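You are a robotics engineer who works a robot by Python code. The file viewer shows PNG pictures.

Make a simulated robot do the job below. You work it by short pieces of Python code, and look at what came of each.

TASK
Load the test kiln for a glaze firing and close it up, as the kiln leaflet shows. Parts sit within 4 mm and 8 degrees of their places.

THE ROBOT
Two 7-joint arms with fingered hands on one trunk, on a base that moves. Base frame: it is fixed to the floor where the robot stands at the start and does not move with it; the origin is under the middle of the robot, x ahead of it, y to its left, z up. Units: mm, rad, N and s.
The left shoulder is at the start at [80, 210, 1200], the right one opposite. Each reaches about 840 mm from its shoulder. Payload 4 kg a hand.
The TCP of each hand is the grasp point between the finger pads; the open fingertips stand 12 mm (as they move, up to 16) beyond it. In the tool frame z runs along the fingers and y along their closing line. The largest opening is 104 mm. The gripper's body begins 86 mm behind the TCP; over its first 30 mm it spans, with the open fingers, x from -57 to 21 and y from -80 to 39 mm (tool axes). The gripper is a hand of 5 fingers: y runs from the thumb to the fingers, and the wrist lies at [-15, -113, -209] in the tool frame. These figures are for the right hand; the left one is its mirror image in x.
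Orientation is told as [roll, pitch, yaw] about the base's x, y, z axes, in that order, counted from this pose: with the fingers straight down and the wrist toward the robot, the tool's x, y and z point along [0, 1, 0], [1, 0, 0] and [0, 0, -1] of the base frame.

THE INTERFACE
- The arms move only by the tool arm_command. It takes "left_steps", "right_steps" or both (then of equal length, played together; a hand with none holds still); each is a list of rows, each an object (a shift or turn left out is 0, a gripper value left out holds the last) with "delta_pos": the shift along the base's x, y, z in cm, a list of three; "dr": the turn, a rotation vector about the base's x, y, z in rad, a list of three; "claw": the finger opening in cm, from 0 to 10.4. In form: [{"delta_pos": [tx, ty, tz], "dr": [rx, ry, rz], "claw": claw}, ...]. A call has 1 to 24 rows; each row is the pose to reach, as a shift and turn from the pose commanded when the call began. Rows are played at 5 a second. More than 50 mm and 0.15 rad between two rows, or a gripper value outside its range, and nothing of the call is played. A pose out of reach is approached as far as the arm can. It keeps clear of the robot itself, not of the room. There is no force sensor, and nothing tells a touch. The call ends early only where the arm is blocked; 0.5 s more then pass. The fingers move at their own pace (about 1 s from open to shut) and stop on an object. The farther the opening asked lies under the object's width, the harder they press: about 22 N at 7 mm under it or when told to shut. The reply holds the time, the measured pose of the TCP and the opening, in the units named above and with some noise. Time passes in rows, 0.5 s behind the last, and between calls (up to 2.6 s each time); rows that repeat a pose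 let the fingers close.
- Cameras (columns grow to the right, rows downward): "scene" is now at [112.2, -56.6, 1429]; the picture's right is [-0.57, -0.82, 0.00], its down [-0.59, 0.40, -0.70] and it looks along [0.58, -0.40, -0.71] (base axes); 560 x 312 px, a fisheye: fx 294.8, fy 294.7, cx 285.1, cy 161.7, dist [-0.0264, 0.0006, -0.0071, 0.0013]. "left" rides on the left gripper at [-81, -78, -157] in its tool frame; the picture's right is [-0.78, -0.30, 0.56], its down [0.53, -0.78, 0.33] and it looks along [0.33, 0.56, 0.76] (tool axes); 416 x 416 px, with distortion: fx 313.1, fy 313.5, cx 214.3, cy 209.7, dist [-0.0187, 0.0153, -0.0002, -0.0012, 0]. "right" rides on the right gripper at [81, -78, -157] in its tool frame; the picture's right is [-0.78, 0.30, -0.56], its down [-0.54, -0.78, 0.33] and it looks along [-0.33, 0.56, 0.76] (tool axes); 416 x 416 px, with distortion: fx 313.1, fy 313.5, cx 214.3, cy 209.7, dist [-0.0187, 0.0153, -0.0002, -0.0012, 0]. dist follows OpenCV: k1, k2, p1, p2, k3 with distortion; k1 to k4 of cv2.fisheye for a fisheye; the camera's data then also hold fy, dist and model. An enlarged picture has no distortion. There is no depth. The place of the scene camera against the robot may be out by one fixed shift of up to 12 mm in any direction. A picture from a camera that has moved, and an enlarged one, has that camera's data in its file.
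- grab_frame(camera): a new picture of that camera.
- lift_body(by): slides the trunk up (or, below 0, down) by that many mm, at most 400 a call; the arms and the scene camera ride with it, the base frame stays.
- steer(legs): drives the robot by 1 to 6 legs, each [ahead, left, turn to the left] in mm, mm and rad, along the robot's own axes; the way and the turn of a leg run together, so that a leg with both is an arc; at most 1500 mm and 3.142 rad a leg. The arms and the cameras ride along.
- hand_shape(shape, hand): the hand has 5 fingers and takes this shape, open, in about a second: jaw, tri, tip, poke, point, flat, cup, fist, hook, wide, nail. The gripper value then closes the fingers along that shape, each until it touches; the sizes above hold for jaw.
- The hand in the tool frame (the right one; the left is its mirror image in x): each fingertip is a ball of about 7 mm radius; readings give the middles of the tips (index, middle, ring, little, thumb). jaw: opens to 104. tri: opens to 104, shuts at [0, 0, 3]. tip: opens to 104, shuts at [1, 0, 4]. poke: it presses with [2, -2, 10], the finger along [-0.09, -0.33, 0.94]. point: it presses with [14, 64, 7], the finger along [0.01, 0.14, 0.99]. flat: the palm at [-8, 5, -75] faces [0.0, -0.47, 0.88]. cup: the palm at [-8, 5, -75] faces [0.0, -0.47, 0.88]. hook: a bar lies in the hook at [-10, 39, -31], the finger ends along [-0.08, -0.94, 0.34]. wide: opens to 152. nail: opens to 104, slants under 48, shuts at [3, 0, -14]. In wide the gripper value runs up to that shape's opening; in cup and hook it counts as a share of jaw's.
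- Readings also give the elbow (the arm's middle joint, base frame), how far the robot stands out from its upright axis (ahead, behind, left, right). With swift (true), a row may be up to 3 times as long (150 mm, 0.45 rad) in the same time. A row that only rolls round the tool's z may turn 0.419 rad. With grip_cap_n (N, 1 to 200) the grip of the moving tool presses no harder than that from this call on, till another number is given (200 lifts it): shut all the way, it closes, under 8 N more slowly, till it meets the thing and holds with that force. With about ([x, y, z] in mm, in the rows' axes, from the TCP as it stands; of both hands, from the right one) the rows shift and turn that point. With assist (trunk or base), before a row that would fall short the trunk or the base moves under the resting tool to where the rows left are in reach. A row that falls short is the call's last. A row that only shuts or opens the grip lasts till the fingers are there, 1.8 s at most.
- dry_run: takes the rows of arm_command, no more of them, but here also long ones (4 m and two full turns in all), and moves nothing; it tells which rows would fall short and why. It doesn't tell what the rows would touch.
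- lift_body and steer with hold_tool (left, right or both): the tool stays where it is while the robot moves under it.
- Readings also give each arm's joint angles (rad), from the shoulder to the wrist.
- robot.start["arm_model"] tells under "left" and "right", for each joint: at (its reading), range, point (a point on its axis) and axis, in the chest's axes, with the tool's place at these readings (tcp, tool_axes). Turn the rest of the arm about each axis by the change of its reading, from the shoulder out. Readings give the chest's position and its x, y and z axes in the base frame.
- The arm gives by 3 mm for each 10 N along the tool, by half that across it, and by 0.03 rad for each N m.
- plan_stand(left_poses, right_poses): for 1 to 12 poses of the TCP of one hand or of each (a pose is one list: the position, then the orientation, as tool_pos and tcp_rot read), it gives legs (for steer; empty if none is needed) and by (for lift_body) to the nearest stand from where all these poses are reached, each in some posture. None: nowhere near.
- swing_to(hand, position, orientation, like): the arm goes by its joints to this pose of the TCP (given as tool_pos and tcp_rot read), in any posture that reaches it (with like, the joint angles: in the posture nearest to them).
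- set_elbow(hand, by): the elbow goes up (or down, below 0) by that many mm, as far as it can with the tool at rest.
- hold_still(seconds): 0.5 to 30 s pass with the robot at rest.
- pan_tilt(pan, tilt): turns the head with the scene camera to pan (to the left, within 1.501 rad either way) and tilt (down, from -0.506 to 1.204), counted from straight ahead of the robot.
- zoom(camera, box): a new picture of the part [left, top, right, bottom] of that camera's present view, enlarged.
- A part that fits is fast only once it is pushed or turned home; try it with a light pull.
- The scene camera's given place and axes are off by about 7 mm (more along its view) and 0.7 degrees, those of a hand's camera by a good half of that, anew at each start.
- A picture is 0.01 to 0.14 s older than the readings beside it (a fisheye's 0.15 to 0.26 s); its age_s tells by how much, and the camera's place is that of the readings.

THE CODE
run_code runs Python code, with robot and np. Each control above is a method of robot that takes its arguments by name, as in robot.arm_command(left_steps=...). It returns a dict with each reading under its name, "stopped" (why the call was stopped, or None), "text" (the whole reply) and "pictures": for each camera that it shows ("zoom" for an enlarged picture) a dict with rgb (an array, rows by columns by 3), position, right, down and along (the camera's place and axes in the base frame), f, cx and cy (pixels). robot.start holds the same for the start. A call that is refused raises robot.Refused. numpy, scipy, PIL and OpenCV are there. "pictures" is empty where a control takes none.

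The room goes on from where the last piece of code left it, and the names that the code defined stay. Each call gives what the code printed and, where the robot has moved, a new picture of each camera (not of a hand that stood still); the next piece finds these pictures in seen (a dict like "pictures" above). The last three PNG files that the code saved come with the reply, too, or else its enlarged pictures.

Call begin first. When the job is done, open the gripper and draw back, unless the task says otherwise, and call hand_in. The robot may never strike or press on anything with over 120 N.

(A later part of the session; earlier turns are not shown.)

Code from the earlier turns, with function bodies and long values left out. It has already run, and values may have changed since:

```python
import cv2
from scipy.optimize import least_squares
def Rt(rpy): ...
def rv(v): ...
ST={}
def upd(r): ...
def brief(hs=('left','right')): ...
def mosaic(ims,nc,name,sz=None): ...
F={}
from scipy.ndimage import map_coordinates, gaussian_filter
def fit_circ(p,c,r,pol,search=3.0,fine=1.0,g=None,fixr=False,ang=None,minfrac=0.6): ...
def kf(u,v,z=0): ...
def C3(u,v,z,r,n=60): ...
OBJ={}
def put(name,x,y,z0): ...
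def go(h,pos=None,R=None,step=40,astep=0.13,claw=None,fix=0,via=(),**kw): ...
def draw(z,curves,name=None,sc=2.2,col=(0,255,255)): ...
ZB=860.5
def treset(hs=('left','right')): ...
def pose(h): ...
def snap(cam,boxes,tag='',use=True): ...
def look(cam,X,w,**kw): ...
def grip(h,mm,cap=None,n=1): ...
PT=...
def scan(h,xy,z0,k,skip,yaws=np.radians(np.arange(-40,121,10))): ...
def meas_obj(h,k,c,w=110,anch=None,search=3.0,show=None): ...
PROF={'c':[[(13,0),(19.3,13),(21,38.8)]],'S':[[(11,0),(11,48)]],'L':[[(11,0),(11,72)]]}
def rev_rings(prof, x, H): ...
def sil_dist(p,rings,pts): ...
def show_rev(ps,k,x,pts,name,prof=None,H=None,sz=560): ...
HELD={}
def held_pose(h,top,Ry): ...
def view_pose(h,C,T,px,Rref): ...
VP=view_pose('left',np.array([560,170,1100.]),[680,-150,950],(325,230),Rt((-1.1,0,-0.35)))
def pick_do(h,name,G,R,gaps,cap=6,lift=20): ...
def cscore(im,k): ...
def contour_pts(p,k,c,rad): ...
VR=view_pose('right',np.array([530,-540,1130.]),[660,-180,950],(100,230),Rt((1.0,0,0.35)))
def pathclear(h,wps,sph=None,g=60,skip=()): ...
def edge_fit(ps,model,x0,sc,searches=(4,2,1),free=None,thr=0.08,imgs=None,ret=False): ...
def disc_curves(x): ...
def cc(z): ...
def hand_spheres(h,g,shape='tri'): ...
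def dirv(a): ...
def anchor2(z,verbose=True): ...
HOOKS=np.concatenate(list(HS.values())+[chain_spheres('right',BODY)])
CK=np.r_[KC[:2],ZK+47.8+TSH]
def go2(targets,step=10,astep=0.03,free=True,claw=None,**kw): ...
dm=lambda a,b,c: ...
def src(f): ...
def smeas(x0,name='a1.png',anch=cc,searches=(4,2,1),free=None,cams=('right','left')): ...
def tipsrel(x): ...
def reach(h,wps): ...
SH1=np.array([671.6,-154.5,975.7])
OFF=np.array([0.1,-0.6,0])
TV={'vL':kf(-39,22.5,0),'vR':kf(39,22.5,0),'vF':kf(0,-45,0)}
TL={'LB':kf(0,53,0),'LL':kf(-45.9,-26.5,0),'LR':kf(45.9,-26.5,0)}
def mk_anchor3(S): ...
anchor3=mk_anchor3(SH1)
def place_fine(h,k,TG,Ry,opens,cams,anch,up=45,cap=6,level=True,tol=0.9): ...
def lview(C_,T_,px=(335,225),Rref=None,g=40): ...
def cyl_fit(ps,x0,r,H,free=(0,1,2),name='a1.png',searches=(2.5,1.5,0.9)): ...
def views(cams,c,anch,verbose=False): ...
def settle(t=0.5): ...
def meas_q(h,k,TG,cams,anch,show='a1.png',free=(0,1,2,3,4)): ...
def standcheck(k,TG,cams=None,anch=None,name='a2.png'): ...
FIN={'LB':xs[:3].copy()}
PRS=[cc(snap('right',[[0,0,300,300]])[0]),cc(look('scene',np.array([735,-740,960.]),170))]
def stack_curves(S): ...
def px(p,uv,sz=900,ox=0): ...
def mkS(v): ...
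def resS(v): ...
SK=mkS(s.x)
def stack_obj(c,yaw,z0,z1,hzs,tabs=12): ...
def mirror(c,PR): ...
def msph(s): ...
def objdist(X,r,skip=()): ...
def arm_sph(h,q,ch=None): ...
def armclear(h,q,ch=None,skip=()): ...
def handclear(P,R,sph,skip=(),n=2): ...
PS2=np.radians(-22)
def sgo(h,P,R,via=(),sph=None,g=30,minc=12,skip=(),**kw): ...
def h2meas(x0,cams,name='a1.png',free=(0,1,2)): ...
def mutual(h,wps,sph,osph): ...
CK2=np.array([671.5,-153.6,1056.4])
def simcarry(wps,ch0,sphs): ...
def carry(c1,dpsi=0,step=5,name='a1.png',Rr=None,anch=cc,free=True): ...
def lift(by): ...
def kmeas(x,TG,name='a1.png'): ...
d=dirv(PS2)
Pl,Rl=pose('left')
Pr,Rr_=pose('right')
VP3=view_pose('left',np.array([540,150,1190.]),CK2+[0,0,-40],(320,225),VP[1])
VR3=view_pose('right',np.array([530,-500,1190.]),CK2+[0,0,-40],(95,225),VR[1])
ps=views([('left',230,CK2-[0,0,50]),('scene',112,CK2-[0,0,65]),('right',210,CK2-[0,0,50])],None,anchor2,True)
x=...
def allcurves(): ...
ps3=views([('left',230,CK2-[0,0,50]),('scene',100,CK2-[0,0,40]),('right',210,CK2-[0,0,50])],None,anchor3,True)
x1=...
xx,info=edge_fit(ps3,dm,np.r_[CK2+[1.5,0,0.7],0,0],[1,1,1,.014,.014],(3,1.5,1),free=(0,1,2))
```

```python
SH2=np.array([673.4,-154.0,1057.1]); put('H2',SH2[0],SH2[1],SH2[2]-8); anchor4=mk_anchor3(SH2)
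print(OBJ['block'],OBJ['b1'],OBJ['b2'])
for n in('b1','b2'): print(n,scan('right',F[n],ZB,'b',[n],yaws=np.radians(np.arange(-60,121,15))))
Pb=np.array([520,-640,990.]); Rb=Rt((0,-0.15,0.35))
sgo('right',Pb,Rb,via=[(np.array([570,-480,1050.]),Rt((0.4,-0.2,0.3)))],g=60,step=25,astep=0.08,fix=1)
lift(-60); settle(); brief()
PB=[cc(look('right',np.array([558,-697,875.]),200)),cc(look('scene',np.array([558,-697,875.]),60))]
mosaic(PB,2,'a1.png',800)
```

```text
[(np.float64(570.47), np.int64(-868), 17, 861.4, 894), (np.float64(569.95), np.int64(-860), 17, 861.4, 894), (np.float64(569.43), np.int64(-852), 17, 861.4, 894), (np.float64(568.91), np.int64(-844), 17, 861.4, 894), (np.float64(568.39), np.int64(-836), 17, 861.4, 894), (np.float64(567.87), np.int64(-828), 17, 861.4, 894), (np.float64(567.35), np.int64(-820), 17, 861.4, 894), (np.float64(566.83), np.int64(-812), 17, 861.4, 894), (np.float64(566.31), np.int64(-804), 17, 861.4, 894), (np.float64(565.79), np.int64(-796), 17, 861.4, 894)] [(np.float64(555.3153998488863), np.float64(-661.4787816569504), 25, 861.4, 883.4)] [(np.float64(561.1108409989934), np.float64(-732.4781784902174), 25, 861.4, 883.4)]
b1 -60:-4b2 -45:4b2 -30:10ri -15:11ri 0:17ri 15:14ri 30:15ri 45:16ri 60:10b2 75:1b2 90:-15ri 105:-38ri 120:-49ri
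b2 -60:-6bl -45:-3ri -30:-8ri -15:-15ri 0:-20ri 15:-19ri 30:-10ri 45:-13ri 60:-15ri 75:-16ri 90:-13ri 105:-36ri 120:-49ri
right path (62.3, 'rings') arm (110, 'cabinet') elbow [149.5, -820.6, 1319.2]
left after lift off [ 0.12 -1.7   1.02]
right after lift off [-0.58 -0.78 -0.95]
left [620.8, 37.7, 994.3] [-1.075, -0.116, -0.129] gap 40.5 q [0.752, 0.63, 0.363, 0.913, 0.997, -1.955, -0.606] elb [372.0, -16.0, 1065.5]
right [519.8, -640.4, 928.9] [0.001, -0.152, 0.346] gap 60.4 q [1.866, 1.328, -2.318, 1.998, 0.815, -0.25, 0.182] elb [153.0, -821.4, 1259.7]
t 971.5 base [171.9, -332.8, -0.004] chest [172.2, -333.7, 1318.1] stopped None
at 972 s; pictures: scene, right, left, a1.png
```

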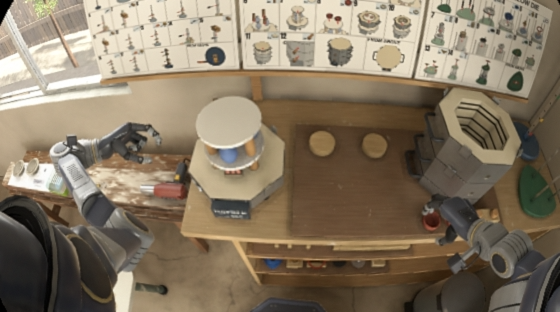

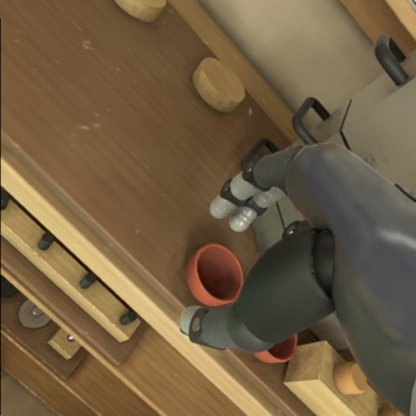

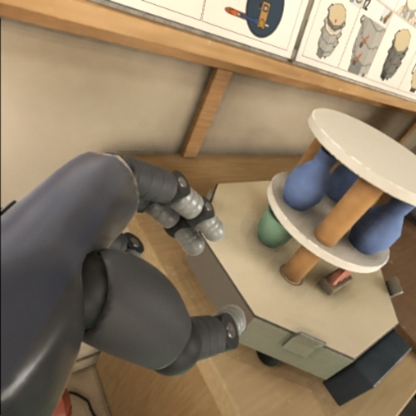

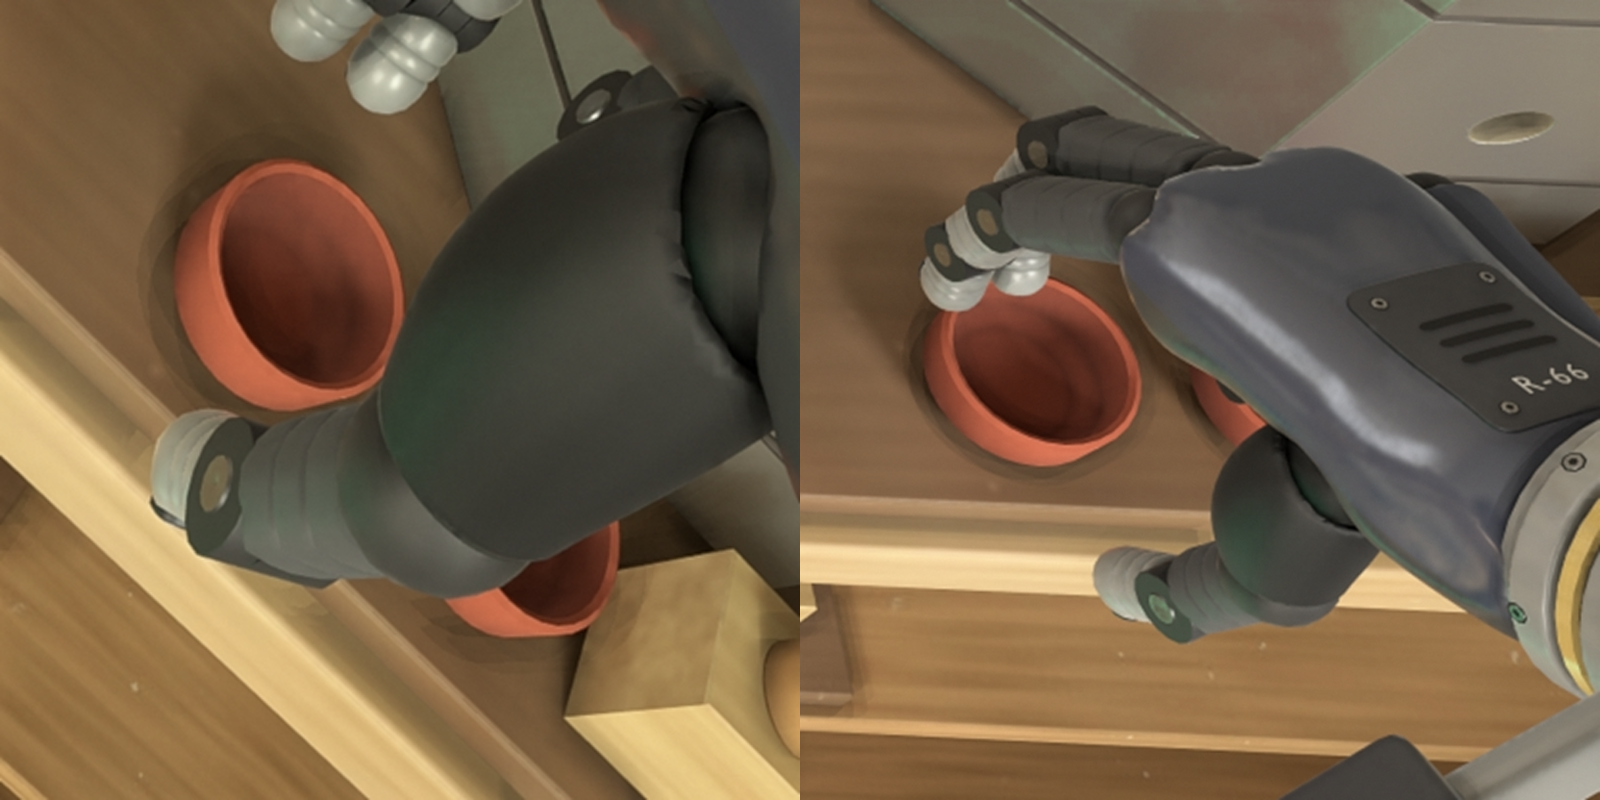

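```python
def rim_model(x,p,xr):
    a=np.linspace(0,2*np.pi,72,endpoint=False); O=np.c_[np.cos(a),np.sin(a),0*a]
    return O*x[3]+x[:3],np.c_[-np.sin(a),np.cos(a),0*a],O,np.full(len(a),1)
xb,info=edge_fit(PB,rim_model,[555.3,-661.5,883,21],[1,1,1,1],(4,2,1)); print(xb,info)
HBW=xb[2]-ZB
pts=[contour_pts(p,'b',xb[:3]-[0,0,11],30) for p in PB]
def mkprof(v): return [[(v[0],0),(v[1],HBW*0.25),(v[2],HBW*0.55),(v[3],HBW-0.8),(v[3]-0.8,HBW)]]
def rs(v):
    rg=rev_rings(mkprof(v),np.r_[xb[:3],0,0],HBW); return np.r_[np.concatenate([(sil_dist(p,rg,q)+0.5)*np.linalg.norm(xb[:3]-p['position'])/p['f'] for p,q in zip(PB,pts)]),0.05*(v[0]-14),0.05*(v[1]-20)]
s=least_squares(rs,[14,20,23,24],loss='cauchy',f_scale=0.4,diff_step=0.01); print(s.x,HBW,(np.abs(s.fun)<0.4).mean())
show_rev(PB,'b',np.r_[xb[:3],0,0],pts,'a1.png',prof=mkprof(s.x),H=HBW,sz=800)
```

```text
[ 554.98 -662.08  884.     22.01] (106, 122, [66, 56])
[14.   19.68 23.16 22.97] 23.50284890088483 0.16846652267818574
at 972 s; pictures: a1.png
```

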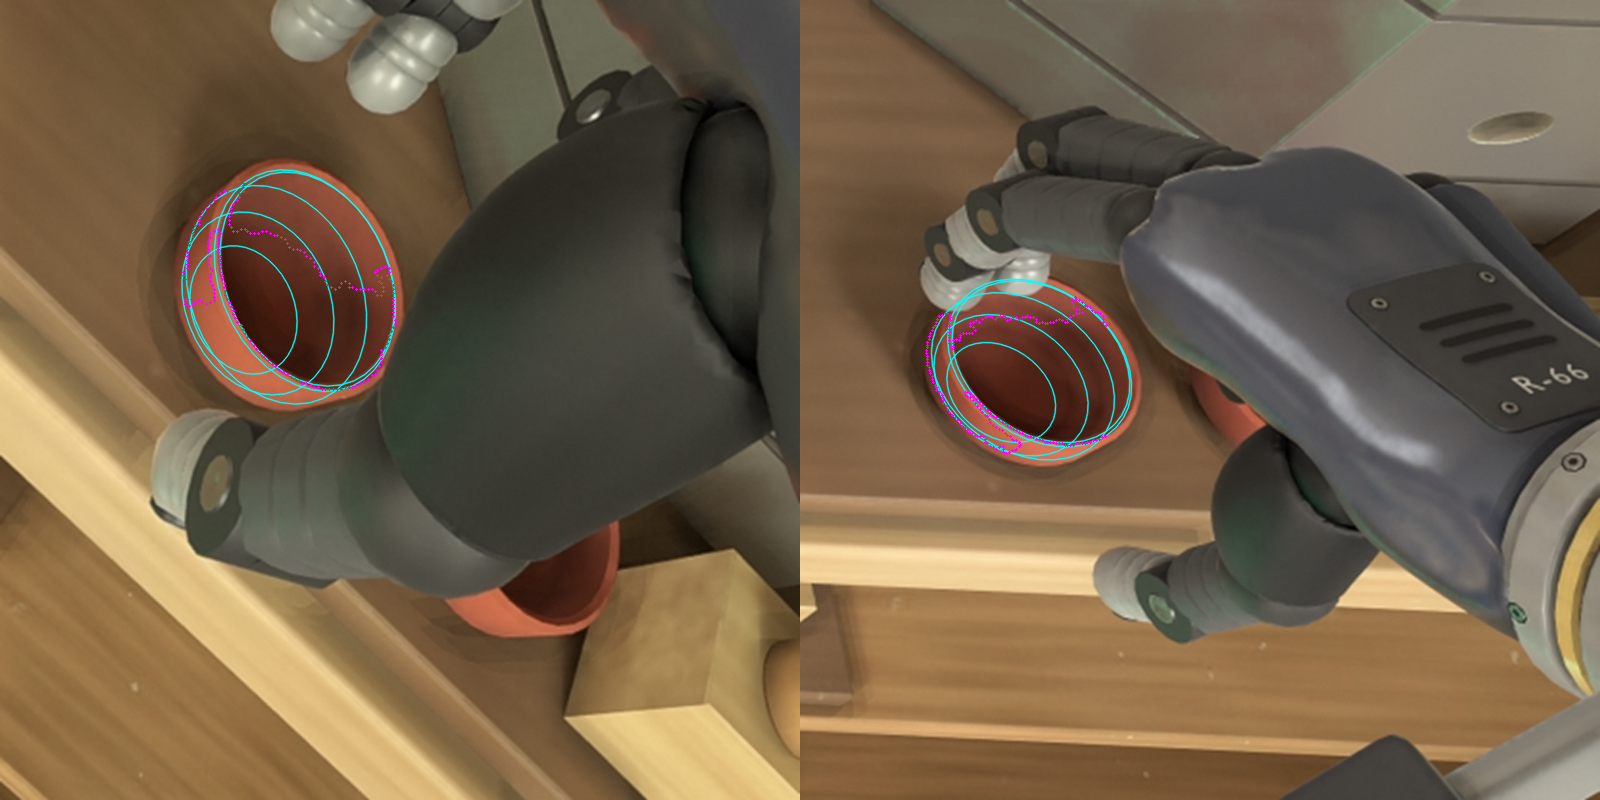

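```python
_cs2=cscore
def cscore(im,k):
    if k=='b':
        f=gaussian_filter(im.astype(float),(0.8,0.8,0))+4; return np.log(f[...,0]/f[...,1])-0.47
    return _cs2(im,k)
pts=[contour_pts(p,'b',xb[:3]-[0,0,11],30) for p in PB]
s=least_squares(rs,[14,21,24,25],loss='cauchy',f_scale=0.4,diff_step=0.01); print(s.x,HBW,(np.abs(s.fun)<0.4).mean())
show_rev(PB,'b',np.r_[xb[:3],0,0],pts,'a1.png',prof=mkprof(s.x),H=HBW,sz=800)
PROF['b']=mkprof(s.x); PT['b'].update(H=HBW,r=22.0,dz=-4,open=61); F['b1']=xb[:3].copy()
f=fit_circ(PRS[4],np.r_[F['b2'][:2],ZB+HBW],22,1,search=5,fine=0.9,minfrac=0.4); print(f); f1=fit_circ(PRS[4],np.r_[F['b1'][:2],ZB+HBW],22,1,search=5,fine=0.9,minfrac=0.4); print(f1)
F['b2']=f[0]+(F['b1']-f1[0]); print(F['b2'])
for n in('b1','b2'): OBJ[n]=[(F[n][0],F[n][1],25,ZB,ZB+HBW)]
sp=hand_spheres('right',61)
for n,skip in(('b1',('b1',)),('b2',('b1','b2'))):
    for tilt in(0,10,20,30):
        out=[]
        for yaw in(0,20,40,50,60,70,80,90):
            R_=rv([0,-np.radians(tilt),0])@Rt((0,0,np.radians(yaw))); G=F[n]+[0,0,-4]
            cl=min(handclear(G+[0,0,dz],R_,sp,skip,1)[0] for dz in(0,25)); out.append('%d:%d%s'%(yaw,cl[0],cl[1][:2]))
        print(n,'tilt',tilt,' '.join(out))
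```

```text
[14.   21.75 24.64 25.68] 23.50284890088483 0.5382165605095541
(array([ 559.39, -732.03,  884.  ]), np.float64(21.9006462271017), 0.1429557243080375, 0.8611111111111112, 0.23812862542561675)
(array([ 555.1, -662.2,  884. ]), np.float64(21.908602010152624), 0.1749747607747861, 0.875, 0.28604836902607644)
[ 559.27 -731.92  884.  ]
b1 tilt 0 0:17ri 20:14ri 40:16ri 50:15b2 60:8b2 70:2b2 80:-2b2 90:-15ri
b1 tilt 10 0:22ri 20:24ri 40:23b2 50:15b2 60:8b2 70:1b2 80:-3b2 90:-5b2
b1 tilt 20 0:28b2 20:30b2 40:22b2 50:15b2 60:8b2 70:1b2 80:-3b2 90:-5b2
b1 tilt 30 0:28b2 20:30b2 40:20b2 50:14b2 60:8b2 70:2b2 80:-3b2 90:-5b2
b2 tilt 0 0:-18ri 20:-18ri 40:-9ri 50:-12ri 60:-13ri 70:-14ri 80:-12ri 90:-11ri
b2 tilt 10 0:-11ri 20:-12ri 40:3ri 50:1ri 60:-1ri 70:-2ri 80:-2bl 90:-6bl
b2 tilt 20 0:-3ri 20:-5ri 40:6ri 50:10ri 60:8ri 70:7bl 80:0bl 90:-6bl
b2 tilt 30 0:2ri 20:0ri 40:9ri 50:14ri 60:13bl 70:7bl 80:1bl 90:-4bl
at 972 s; pictures: a1.png
```

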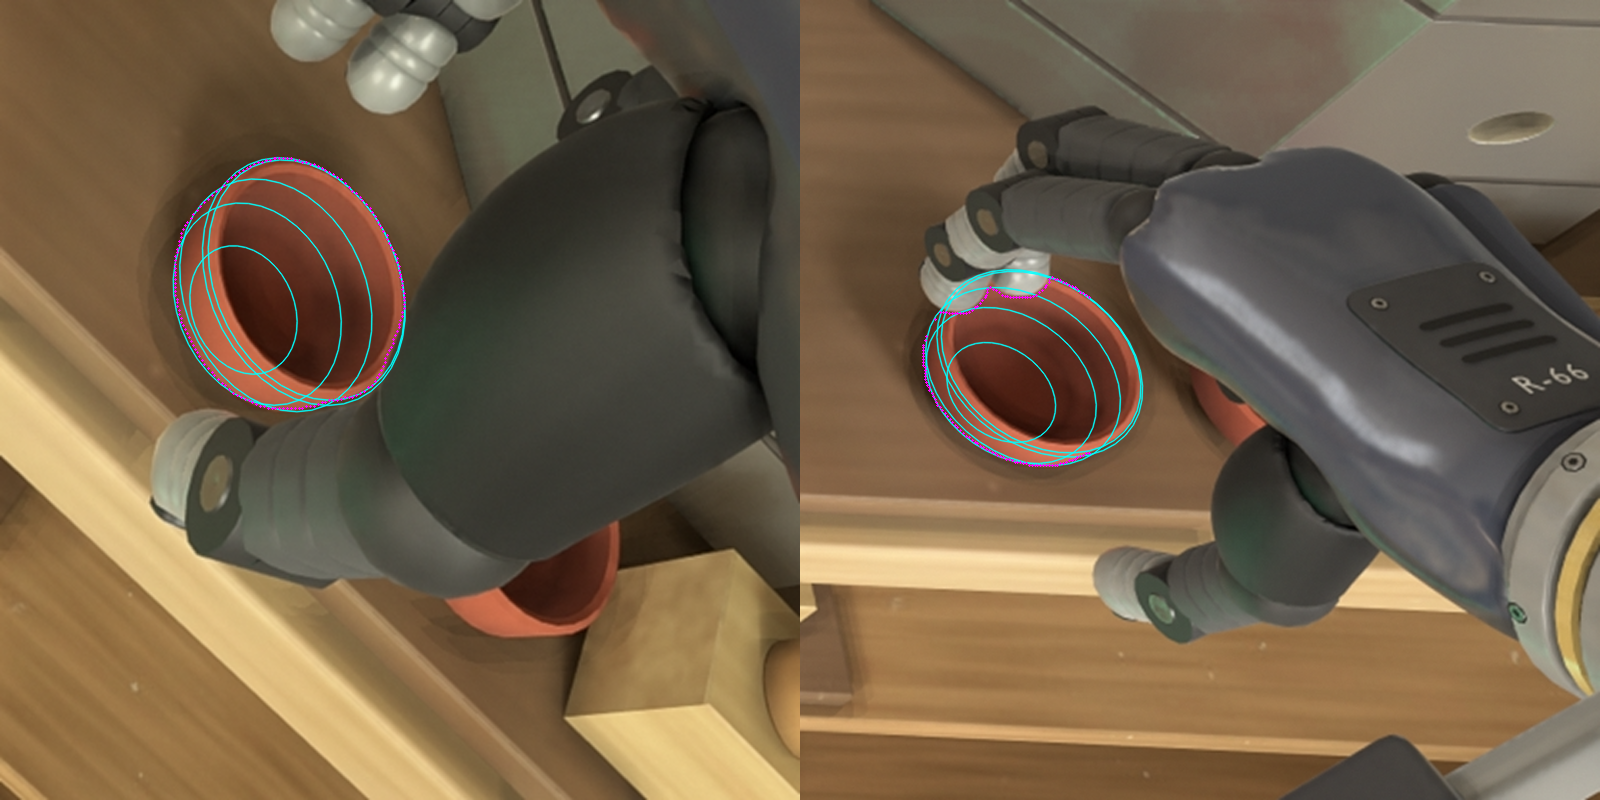

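```python
def Rtilt(yaw,t): return Rt((0,0,np.radians(yaw)))@rv([0,np.radians(t),0])
print((Rtilt(50,20)@[0,0,-1.]).round(2))
for tilt in(-10,-15,-20,-25,10,20):
    out=[]
    for yaw in(30,40,50,60,70,80):
        R_=Rtilt(yaw,tilt); G=F['b2']+[0,0,-4]; cl=min(handclear(G+[0,0,dz],R_,sp,('b1','b2'),1)[0] for dz in(0,25)); out.append('%d:%d%s'%(yaw,cl[0],cl[1][:2]))
    print('b2 tilt',tilt,' '.join(out))
TB={'bL':kf(-36,0,0),'bR':kf(36,0,0)}
for k in TB: TB[k]=np.r_[TB[k][:2]+[1.0,-0.35],SH2[2]+HBW]
R30=Rt((0,0,np.radians(30)))
print(TB,reach('right',[(F['b1']+[0,0,35],R30),(F['b1']+[0,0,-4],R30)]),pathclear('right',[(F['b1']+[0,0,35],R30),(F['b1']+[0,0,-4],R30)],g=61,skip=('b1',)))
sgo('right',F['b1']+[0,0,35],R30,g=61,minc=10,step=15,astep=0.06,fix=1,claw=61); settle()
f,p=meas_obj('right','b',F['b1'],w=150,show='a1.png'); print(f); brief(('right',))
```

```text
[ 0.26 -0.22  0.94]
b2 tilt -10 30:-5ri 40:0ri 50:-2ri 60:-2ri 70:-3ri 80:-1bl
b2 tilt -15 30:-4ri 40:3ri 50:2ri 60:2ri 70:1ri 80:0bl
b2 tilt -20 30:-3ri 40:4ri 50:6ri 60:5ri 70:5ri 80:1bl
b2 tilt -25 30:-2ri 40:5ri 50:9ri 60:9ri 70:8bl 80:2bl
b2 tilt 10 30:-16ri 40:-19ri 50:-23ri 60:-26ri 70:-26ri 80:-28ri
b2 tilt 20 30:-18ri 40:-27ri 50:-33ri 60:-37ri 70:-39ri 80:-44ri
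{'bL': array([ 670.17, -117.73, 1080.6 ]), 'bR': array([ 674.67, -189.59, 1080.6 ])} True (14.7, 'rings')
right path (14.7, 'rings') arm (75, 'cabinet') elbow [316.9, -832.5, 1373.3]
(array([ 555.26, -662.72,  884.  ]), np.float64(21.919435930246113), 0.06710344404887895, 0.9861111111111112, 0.16650498126767665)
right [555.1, -660.1, 919.2] [-0.002, -0.003, 0.523] gap 60.4 q [1.293, 1.698, -2.531, 1.801, 1.201, 0.04, 0.237] elb [316.9, -832.5, 1373.3]
t 974.1 base [171.9, -332.8, -0.004] chest [172.2, -332.7, 1319.3] stopped None
at 974 s; pictures: scene, right, a1.png
```

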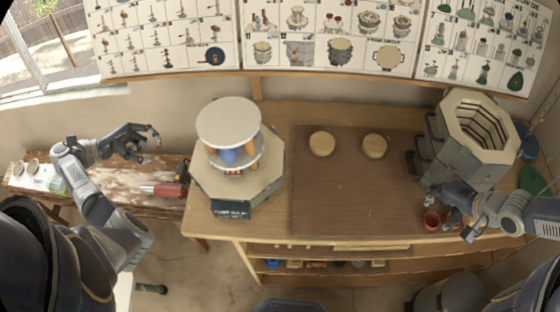

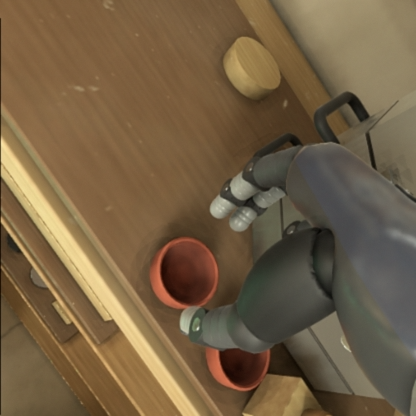

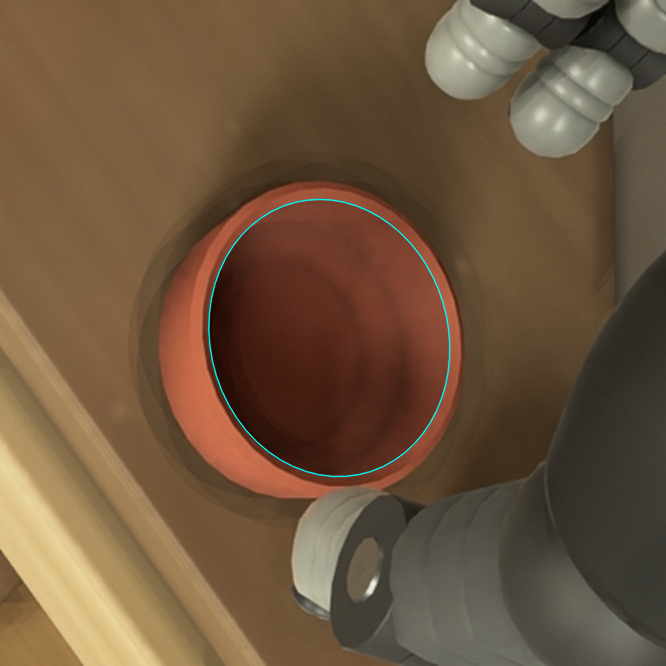

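```python
upd(robot.set_elbow(hand='right',by=-120)); treset(('right',)); print(ST['right_elbow'],ST['right_joint angles'])
settle(); f,p=meas_obj('right','b',F['b1'],w=150); print(f)
cb=(f[0]+F['b1'])/2; G=cb+[0,0,-4]+R30@[0,-0.5,0]
pick_do('right','b1',G,R30,[52,46,42],lift=20); HELD['right']=dict(top=np.array([0,0.5,-4.]),ax=np.array([0,0,-1.])); brief(('right',))
```

```text
[310.2, -834.6, 1367.3] [1.325, 1.672, -2.499, 1.799, 0.131, 0.014, 1.276]
(array([ 555.45, -662.17,  884.  ]), np.float64(21.941501009838227), 0.06628828044229419, 0.9861111111111112, 0.16409371552705787)
52 gap 50.8 [[8.6, 32.0, 3.5], [-9.4, 31.9, 4.2], [1.1, -33.3, 3.1]]
46 gap 45.8 [[8.7, 30.1, 4.1], [-9.1, 30.2, 4.0], [-0.1, -31.3, 2.6]]
42 gap 41.5 [[8.6, 27.2, 4.1], [-9.3, 28.3, 4.0], [-0.4, -30.3, 2.9]]
gap 42.8
right [553.8, -664.3, 900.0] [0.003, 0.001, 0.528] gap 42.8 q [1.325, 1.614, -2.513, 1.744, 0.122, 0.035, 1.246] elb [310.6, -837.7, 1351.0]
t 985.0 base [171.9, -332.8, -0.004] chest [172.3, -332.0, 1320.1] stopped None
at 985 s; pictures: scene, right
```

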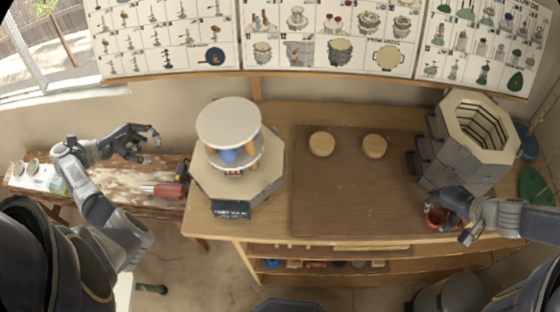

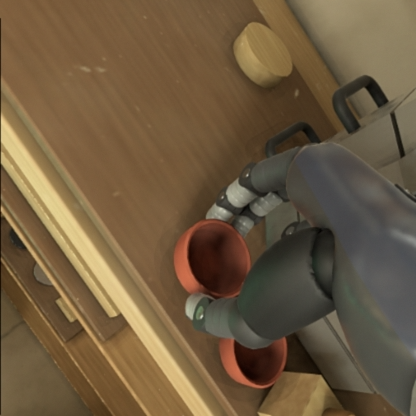

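```python
R15=Rt((0,0,np.radians(15)))
sgo('right',np.array([600,-440,990.]),R30,via=[(np.array([555,-620,925.]),R30,10)],g=43,minc=12,step=20,astep=0.06); brief(('right',))
Pp,Rpp=held_pose('right',TB['bL']+[0,0,8],R15)
sgo('right',Pp+[0,0,25],Rpp,via=[(np.array([640,-330,1112.]),R15)],g=43,minc=12,step=22,astep=0.06,fix=1)
sgo('right',Pp,Rpp,g=43,minc=5,step=8)
lview([540,150,1190],CK2+[0,0,0],px=(330,225))
CAMS=[('left',200,SH2+[0,0,5]),('scene',105,SH2+[0,0,5]),('right',380,SH2+[0,10,0])]
x,d,fr=meas_q('right','b',TB['bL'],CAMS,anchor4); print(HELD['right']); brief()
```

```text
right path (18.5, 'rings') arm (166, 'cabinet') elbow [465.8, -741.2, 1389.5]
right [601.1, -440.2, 988.9] [0.001, 0.003, 0.528] gap 42.1 q [0.688, 1.765, -2.248, 2.014, 0.562, -0.567, 1.468] elb [465.8, -741.2, 1389.5]
t 989.5 base [171.9, -332.8, -0.004] chest [173.0, -331.9, 1319.0] stopped None
right path (41.0, 'H2') arm (216, 'H2') elbow [534.0, -459.8, 1374.3]
right path (16.0, 'H2') arm (193, 'H2') elbow [534.9, -452.6, 1362.0]
view [ 627.89   31.59 1065.87] True (90.8, 'kiln')
  foot off [-0.22  2.67  9.94] tilt [-2.44 -0.29] 0.41
{'top': array([ 2.66,  0.97, -4.95]), 'ax': array([ 0.04,  0.01, -1.  ])}
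left [626.2, 32.4, 1064.5] [-1.152, -0.159, -0.092] gap 40.5 q [0.773, 0.62, 0.281, 1.089, 1.21, -1.976, -0.361] elb [366.9, -15.5, 1065.8]
right [669.1, -115.9, 1086.4] [-0.001, 0.001, 0.254] gap 42.6 q [-0.368, 1.695, -1.873, 1.093, 1.176, -1.162, 1.363] elb [532.5, -453.6, 1361.4]
t 997.5 base [171.9, -332.8, -0.004] chest [173.6, -329.8, 1321.2] stopped None
at 997 s; pictures: scene, right, left, a1.png
```

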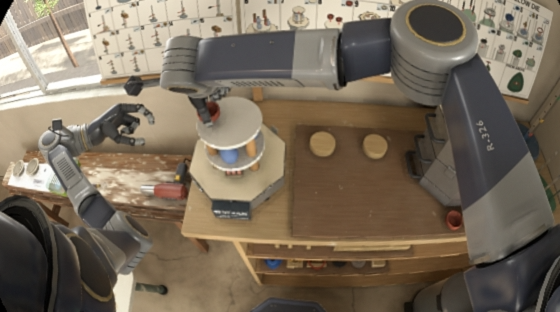

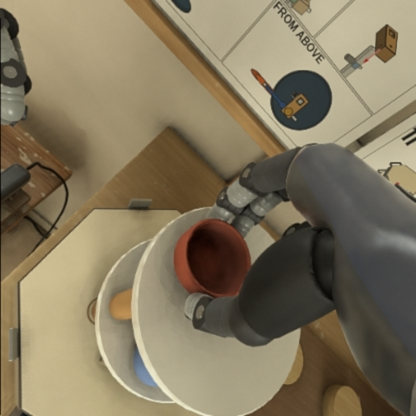

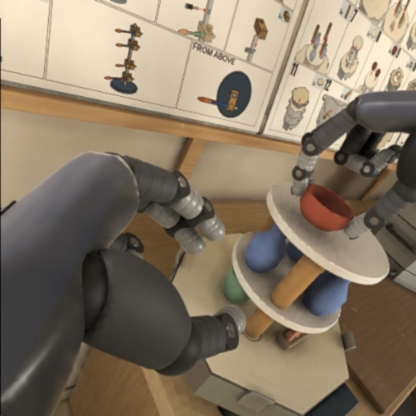

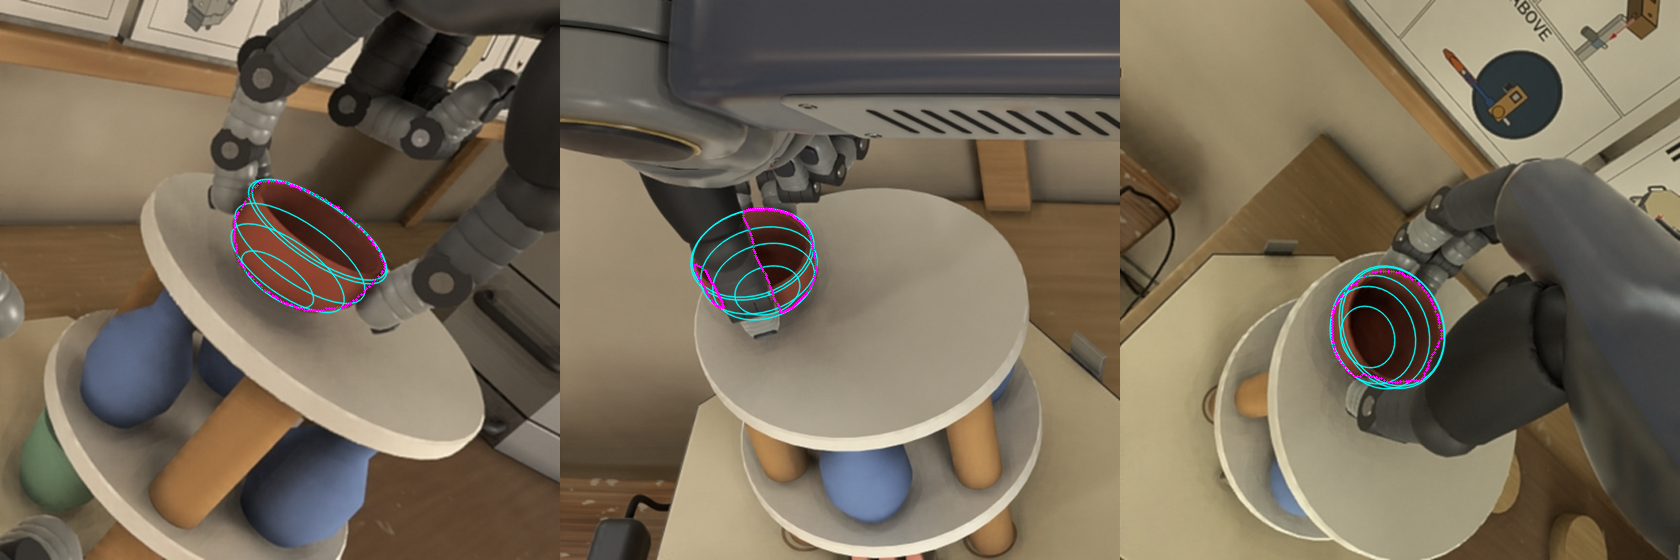

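```python
PROF['b']=[[(14,0),(21.3,HBW*.25),(24.2,HBW*.55),(25.1,HBW-0.8),(24.3,HBW)]]
place_fine('right','b',TB['bL'],R15,[51,59],CAMS,anchor4,up=45)
xs=standcheck('b',TB['bL'],anch=anchor4)
def bowlcheck(TG,cams):
    ps=views(cams,None,anchor4); xb,info=edge_fit(ps,rim_model,np.r_[TG,22],[1,1,1,1],(3,1.5,1),free=(0,1,2)); print('rim off',xb[:3]-TG,info); return xb
xb=bowlcheck(TB['bL'],CAMS); OBJ['bL']=[(xb[0],xb[1],25.3,SH2[2],SH2[2]+HBW)]; FIN['bL']=xb[:3].copy()
```

```text
foot off [0.11 2.31 9.88] tilt [-3.5  -1.82] 0.51
  foot off [-1.    0.13  4.22] tilt [-0.58 -0.47] 0.45
  foot off [-0.22  0.24  1.74] tilt [1.87 1.03] 0.5
  foot off [-0.11 -1.14 -0.55] tilt [0.44 0.15] 0.54
open 59.0
stands off by [ 0.05 -1.14 -0.79] inl 0.64
rim off [-0.45 -1.62 -0.24] (128, 179, [61, 62, 56])
at 1007 s; pictures: scene, right, a1.png, a2.png
```

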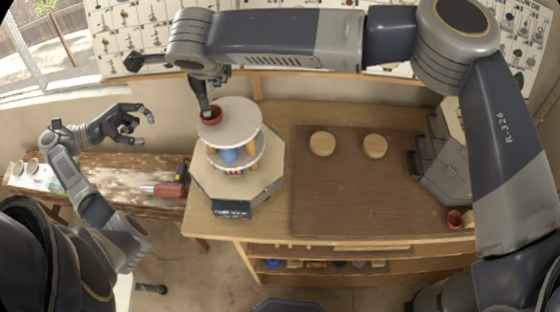

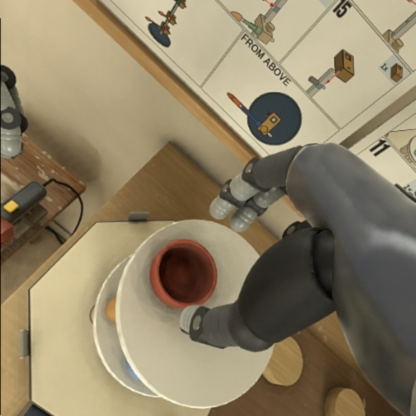

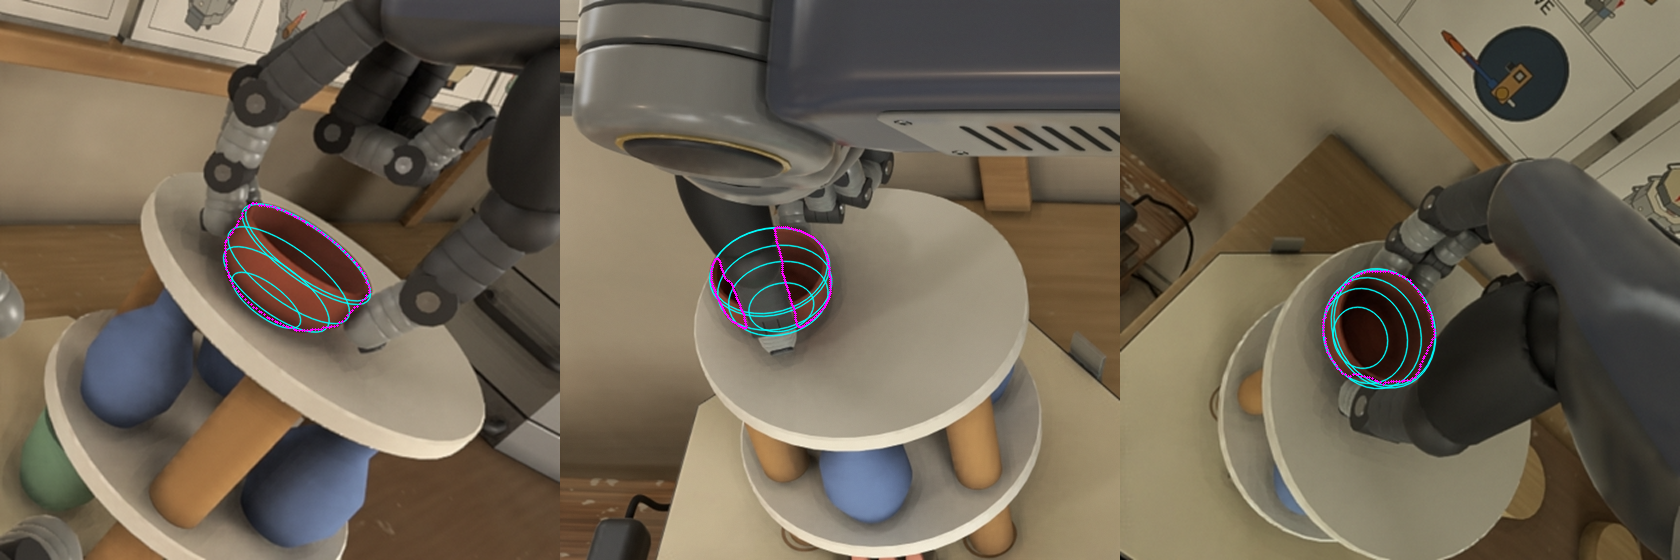

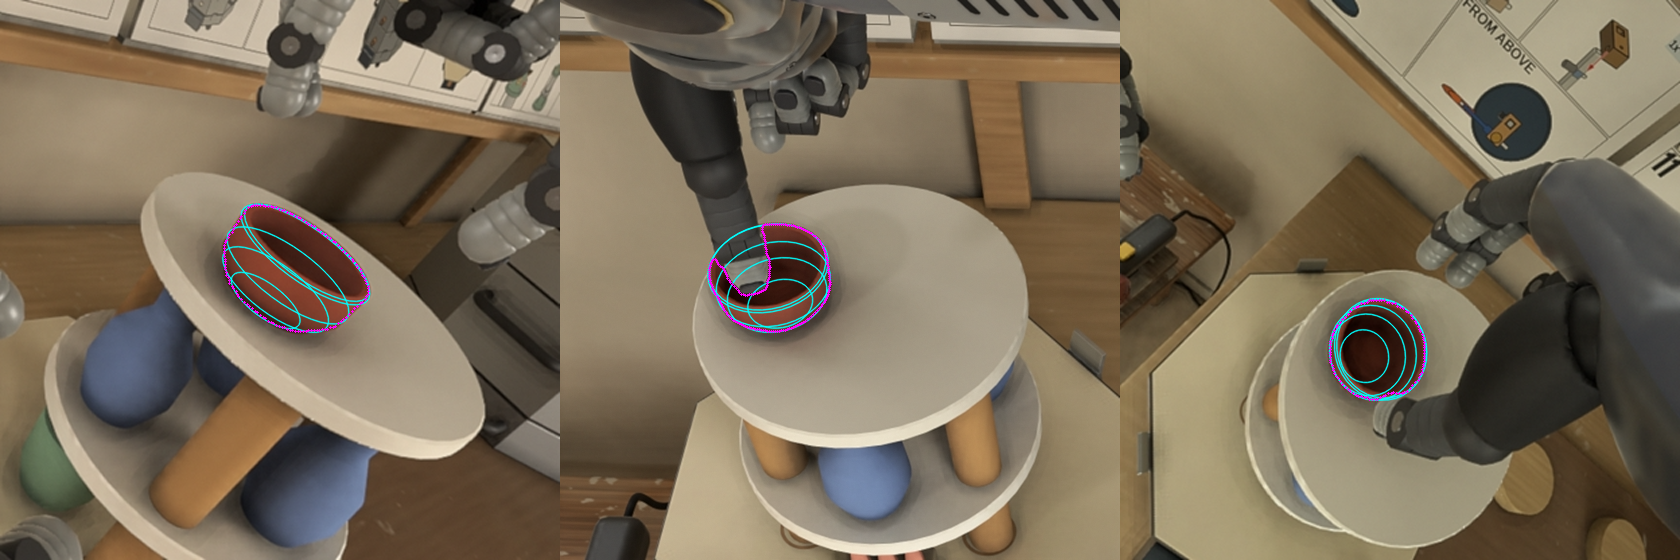

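```python
settle(); f,p=meas_obj('right','b',xb[:3],w=150); print(f)
G=f[0]+[0,0,-4]+R15@[0,-0.5,0]
pick_do('right','bL',G,R15,[52,46,42],lift=0); go('right',pose('right')[0]+[0,0,3],None,step=1.5,free=False); OBJ.pop('bL')
HELD['right']=dict(top=np.array([0,0.5,-4.]),ax=np.array([0,0,-1.]))
for k in TB: TB[k][2]=SH2[2]+HBW-0.5
place_fine('right','b',TB['bL']+[0.2,0.4,0],R15,[51,59],CAMS,anchor4,up=45,tol=0.8,level=False)
xs=standcheck('b',TB['bL'],anch=anchor4); xb=bowlcheck(TB['bL'],CAMS); OBJ['bL']=[(xb[0],xb[1],25.3,SH2[2],SH2[2]+HBW)]; FIN['bL']=xb[:3].copy()
```

```text
(array([ 670.16, -120.32, 1080.36]), np.float64(21.80837646365116), 0.06349780859445865, 1.0, 0.15434641493364332)
52 gap 52.1 [[9.6, 33.1, 4.0], [-8.8, 33.2, 4.0], [0.0, -34.4, 3.1]]
46 gap 46.1 [[8.9, 30.1, 3.7], [-9.5, 29.7, 4.4], [0.5, -31.1, 3.0]]
42 gap 41.3 [[9.8, 29.4, 4.4], [-9.2, 27.9, 3.8], [-0.3, -29.5, 3.0]]
  foot off [ 0.17 -1.43  1.26] tilt [ 0.09 -1.48] 0.57
  foot off [-0.73 -0.15  2.54] tilt [ 0.27 -1.05] 0.6
  foot off [ 0.13 -0.79 -0.26] tilt [-0.07 -0.11] 0.59
  foot off [0.09 0.64 1.29] tilt [ 0.04 -0.68] 0.62
  foot off [0.29 0.81 0.27] tilt [-0.06 -0.34] 0.58
  foot off [-0.18  0.13  1.21] tilt [ 0.1  -0.48] 0.6
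  foot off [-0.47  0.24 -0.08] tilt [ 0.46 -0.44] 0.6
open 57.9
stands off by [-0.51  0.49 -0.28] inl 0.69
rim off [-0.57  0.27  0.04] (142, 185, [55, 59, 71])
at 1027 s; pictures: scene, right, a1.png, a2.png
```

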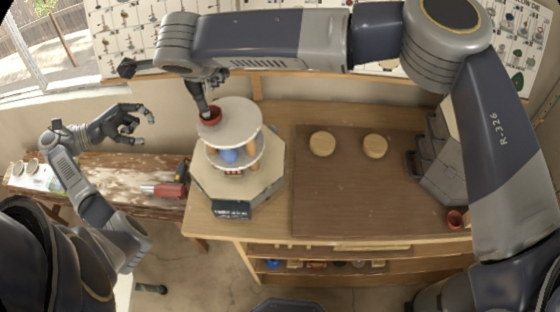

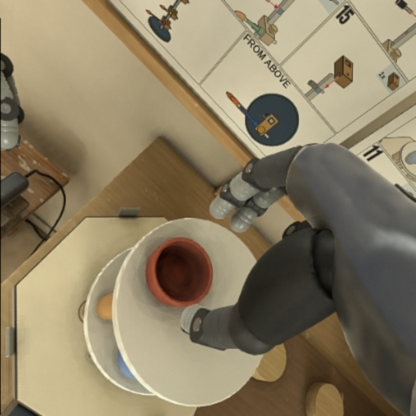

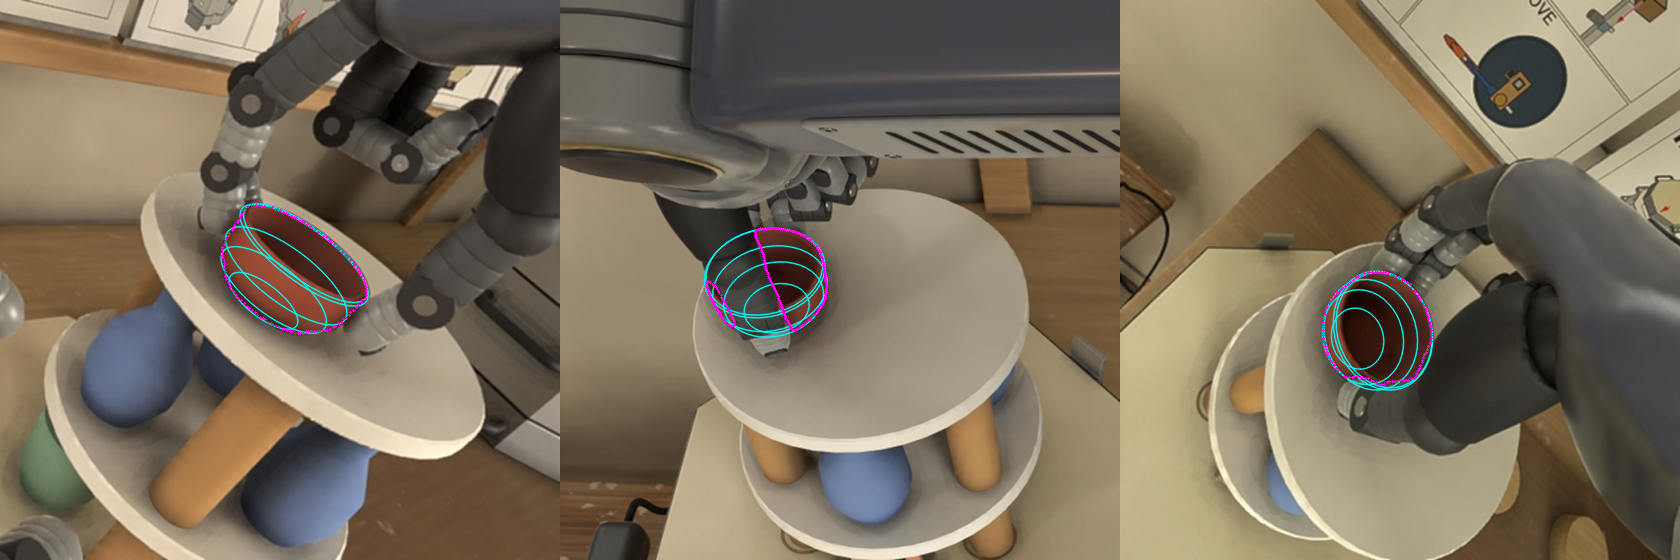

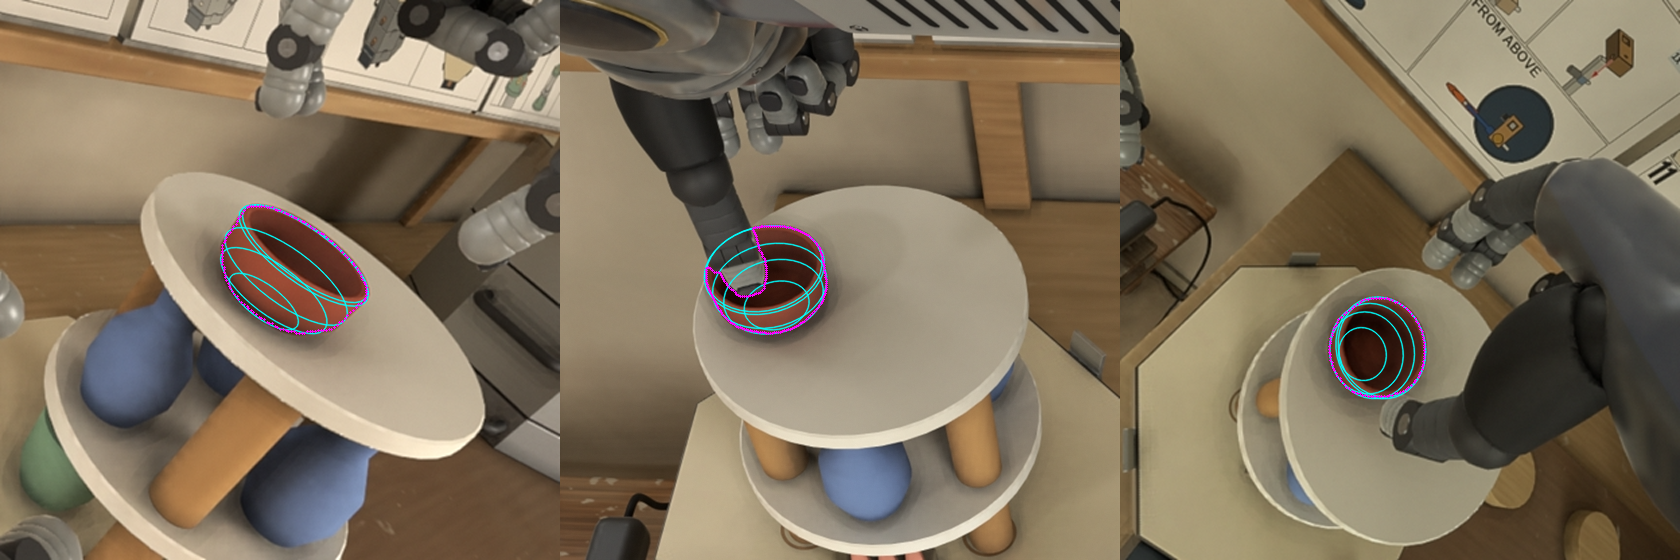

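```python
sgo('right',np.array([600,-470,1000.]),R30,via=[(np.array([640,-330,1125.]),R15)],g=60,minc=15,step=25,astep=0.07)
upd(robot.set_elbow(hand='right',by=-200)); treset(('right',)); brief(('right',))
best=[]
for yaw in(45,50,55,60):
    for tl in(-18,-21,-24):
        for pit in(0,4):
            R_=Rtilt(yaw,tl)@rv([-np.radians(pit),0,0]); G=F['b2']+[0,0,-5]; cl=min(handclear(G+[0,0,dz],R_,hand_spheres('right',59),('b2',),1)[0] for dz in(0,15,30)); best.append((cl,yaw,tl,pit))
print(sorted(best,reverse=True)[:8])
Rb2=Rtilt(55,-24); wp=[(np.array([530,-640,940.]),Rb2),(F['b2']+[-8,4,33],Rb2),(F['b2']+[0,0,-5],Rb2)]
print(reach('right',wp),pathclear('right',wp,g=60,skip=('b2',)))
```

```text
right path (31.4, 'bL') arm (116, 'cabinet') elbow [418.0, -791.0, 1352.1]
right [598.2, -471.4, 1000.0] [-0.001, 0.002, 0.526] gap 58.0 q [1.155, 1.002, -1.731, 2.044, 0.744, -1.098, 0.417] elb [335.9, -780.5, 1163.2]
t 1032.8 base [171.9, -332.8, -0.004] chest [172.2, -332.3, 1319.7] stopped None
[((11, 'rings'), 55, -24, 4), ((11, 'rings'), 50, -24, 4), ((10, 'rings'), 60, -24, 4), ((9, 'rings'), 50, -24, 0), ((9, 'rings'), 45, -21, 4), ((9, 'rings'), 45, -24, 4), ((8, 'rings'), 60, -21, 4), ((8, 'rings'), 60, -24, 0)]
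True (7.9, 'rings')
at 1033 s; pictures: scene, right
```

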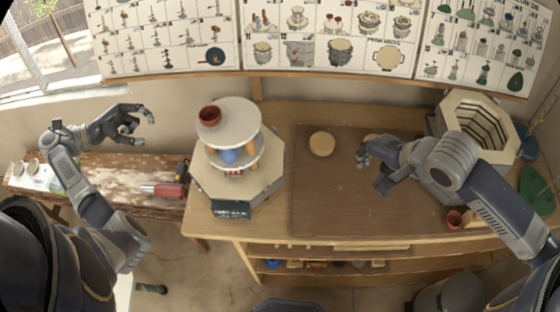

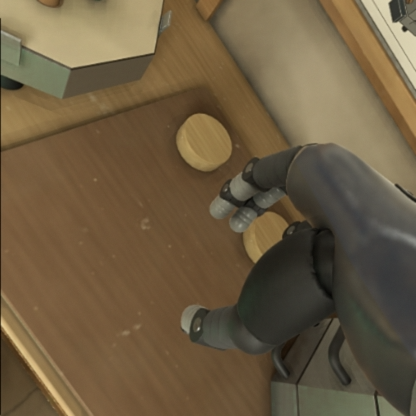

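```python
Rb2=Rtilt(53,-24)@rv([-np.radians(3),0,0]); wp=[(np.array([530,-640,940.]),Rb2),(F['b2']+[-8,4,33],Rb2)]
sgo('right',*wp[1],via=wp[:1],g=60,minc=12,step=18,astep=0.06,fix=1,claw=60); settle()
f,p=meas_obj('right','b',F['b2'],w=170); print(f)
p2=cc(snap('right',[[100,100,416,416]])[0])
mosaic([draw(p,[C3(*f[0],22)],sc=700/p['rgb'].shape[0]),draw(p2,stack_curves(SK)[:2]+[C3(o[0],o[1],894,17) for o in OBJ['block'][-1:]],sc=700/p2['rgb'].shape[0]),cv2.resize(look('scene',F['b2']+[0,0,60],110)['rgb'],(700,700))],3,'a1.png'); brief(('right',))
```

```text
right path (17.1, 'rings') arm (64, 'cabinet') elbow [266.7, -838.9, 1363.3]
(array([ 560.66, -731.78,  884.  ]), np.float64(22.15411956140644), 0.15368721430040563, 0.8333333333333334, 0.13528087422329227)
right [553.1, -728.8, 917.1] [-0.415, -0.047, 0.948] gap 59.3 q [1.47, 1.642, -2.576, 1.693, 0.777, 0.279, -0.072] elb [269.9, -839.7, 1363.1]
t 1037.9 base [171.9, -332.8, -0.004] chest [172.7, -333.5, 1324.6] stopped None
at 1038 s; pictures: scene, right
```

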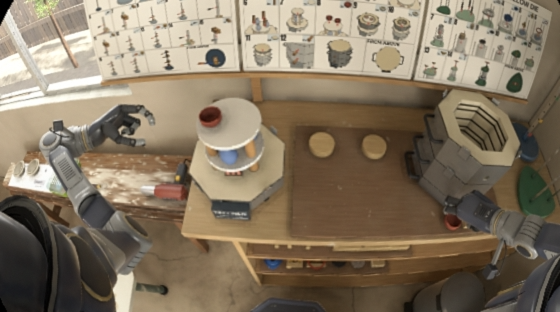

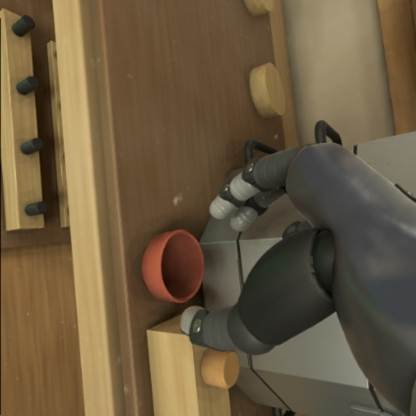

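```python
mosaic([draw(p,[C3(*f[0],22)],sc=700/p['rgb'].shape[0]),draw(p2,stack_curves(SK)[:2]+[C3(o[0],o[1],894,17) for o in OBJ['block'][-1:]],sc=700/p2['rgb'].shape[0]),cv2.resize(look('scene',F['b2']+[0,0,60],110)['rgb'],(700,700))],3,'b1.png')
cb=(f[0]+F['b2'])/2; G=cb+[0,0,-5]+Rb2@[0,-0.5,0]; print(pose('right')[0],reach('right',[(G+[0,0,15],Rb2),(G,Rb2)]),pathclear('right',[(G+[0,0,15],Rb2),(G,Rb2)],g=60,skip=('b2',)))
print(handclear(G,Rb2,hand_spheres('right',60),(),4),[ (G+Rb2@np.array(t)-cb).round(1) for t in np.array(ST['right_fingertips'])[[0,1,4]]])
import os; print(os.getcwd())
```

```text
[ 552.33 -728.34  917.52] True (9.9, 'rings')
[(5, 'b2'), (10, 'rings'), (17, 'block'), (27, 'p1')] [array([ 15.9,  33.5, -11.1]), array([28.6, 23.7, -2.8]), array([-21.6, -31.2,  -9.6])]
/workdir/runs/start0
at 1038 s; pictures: scene
```

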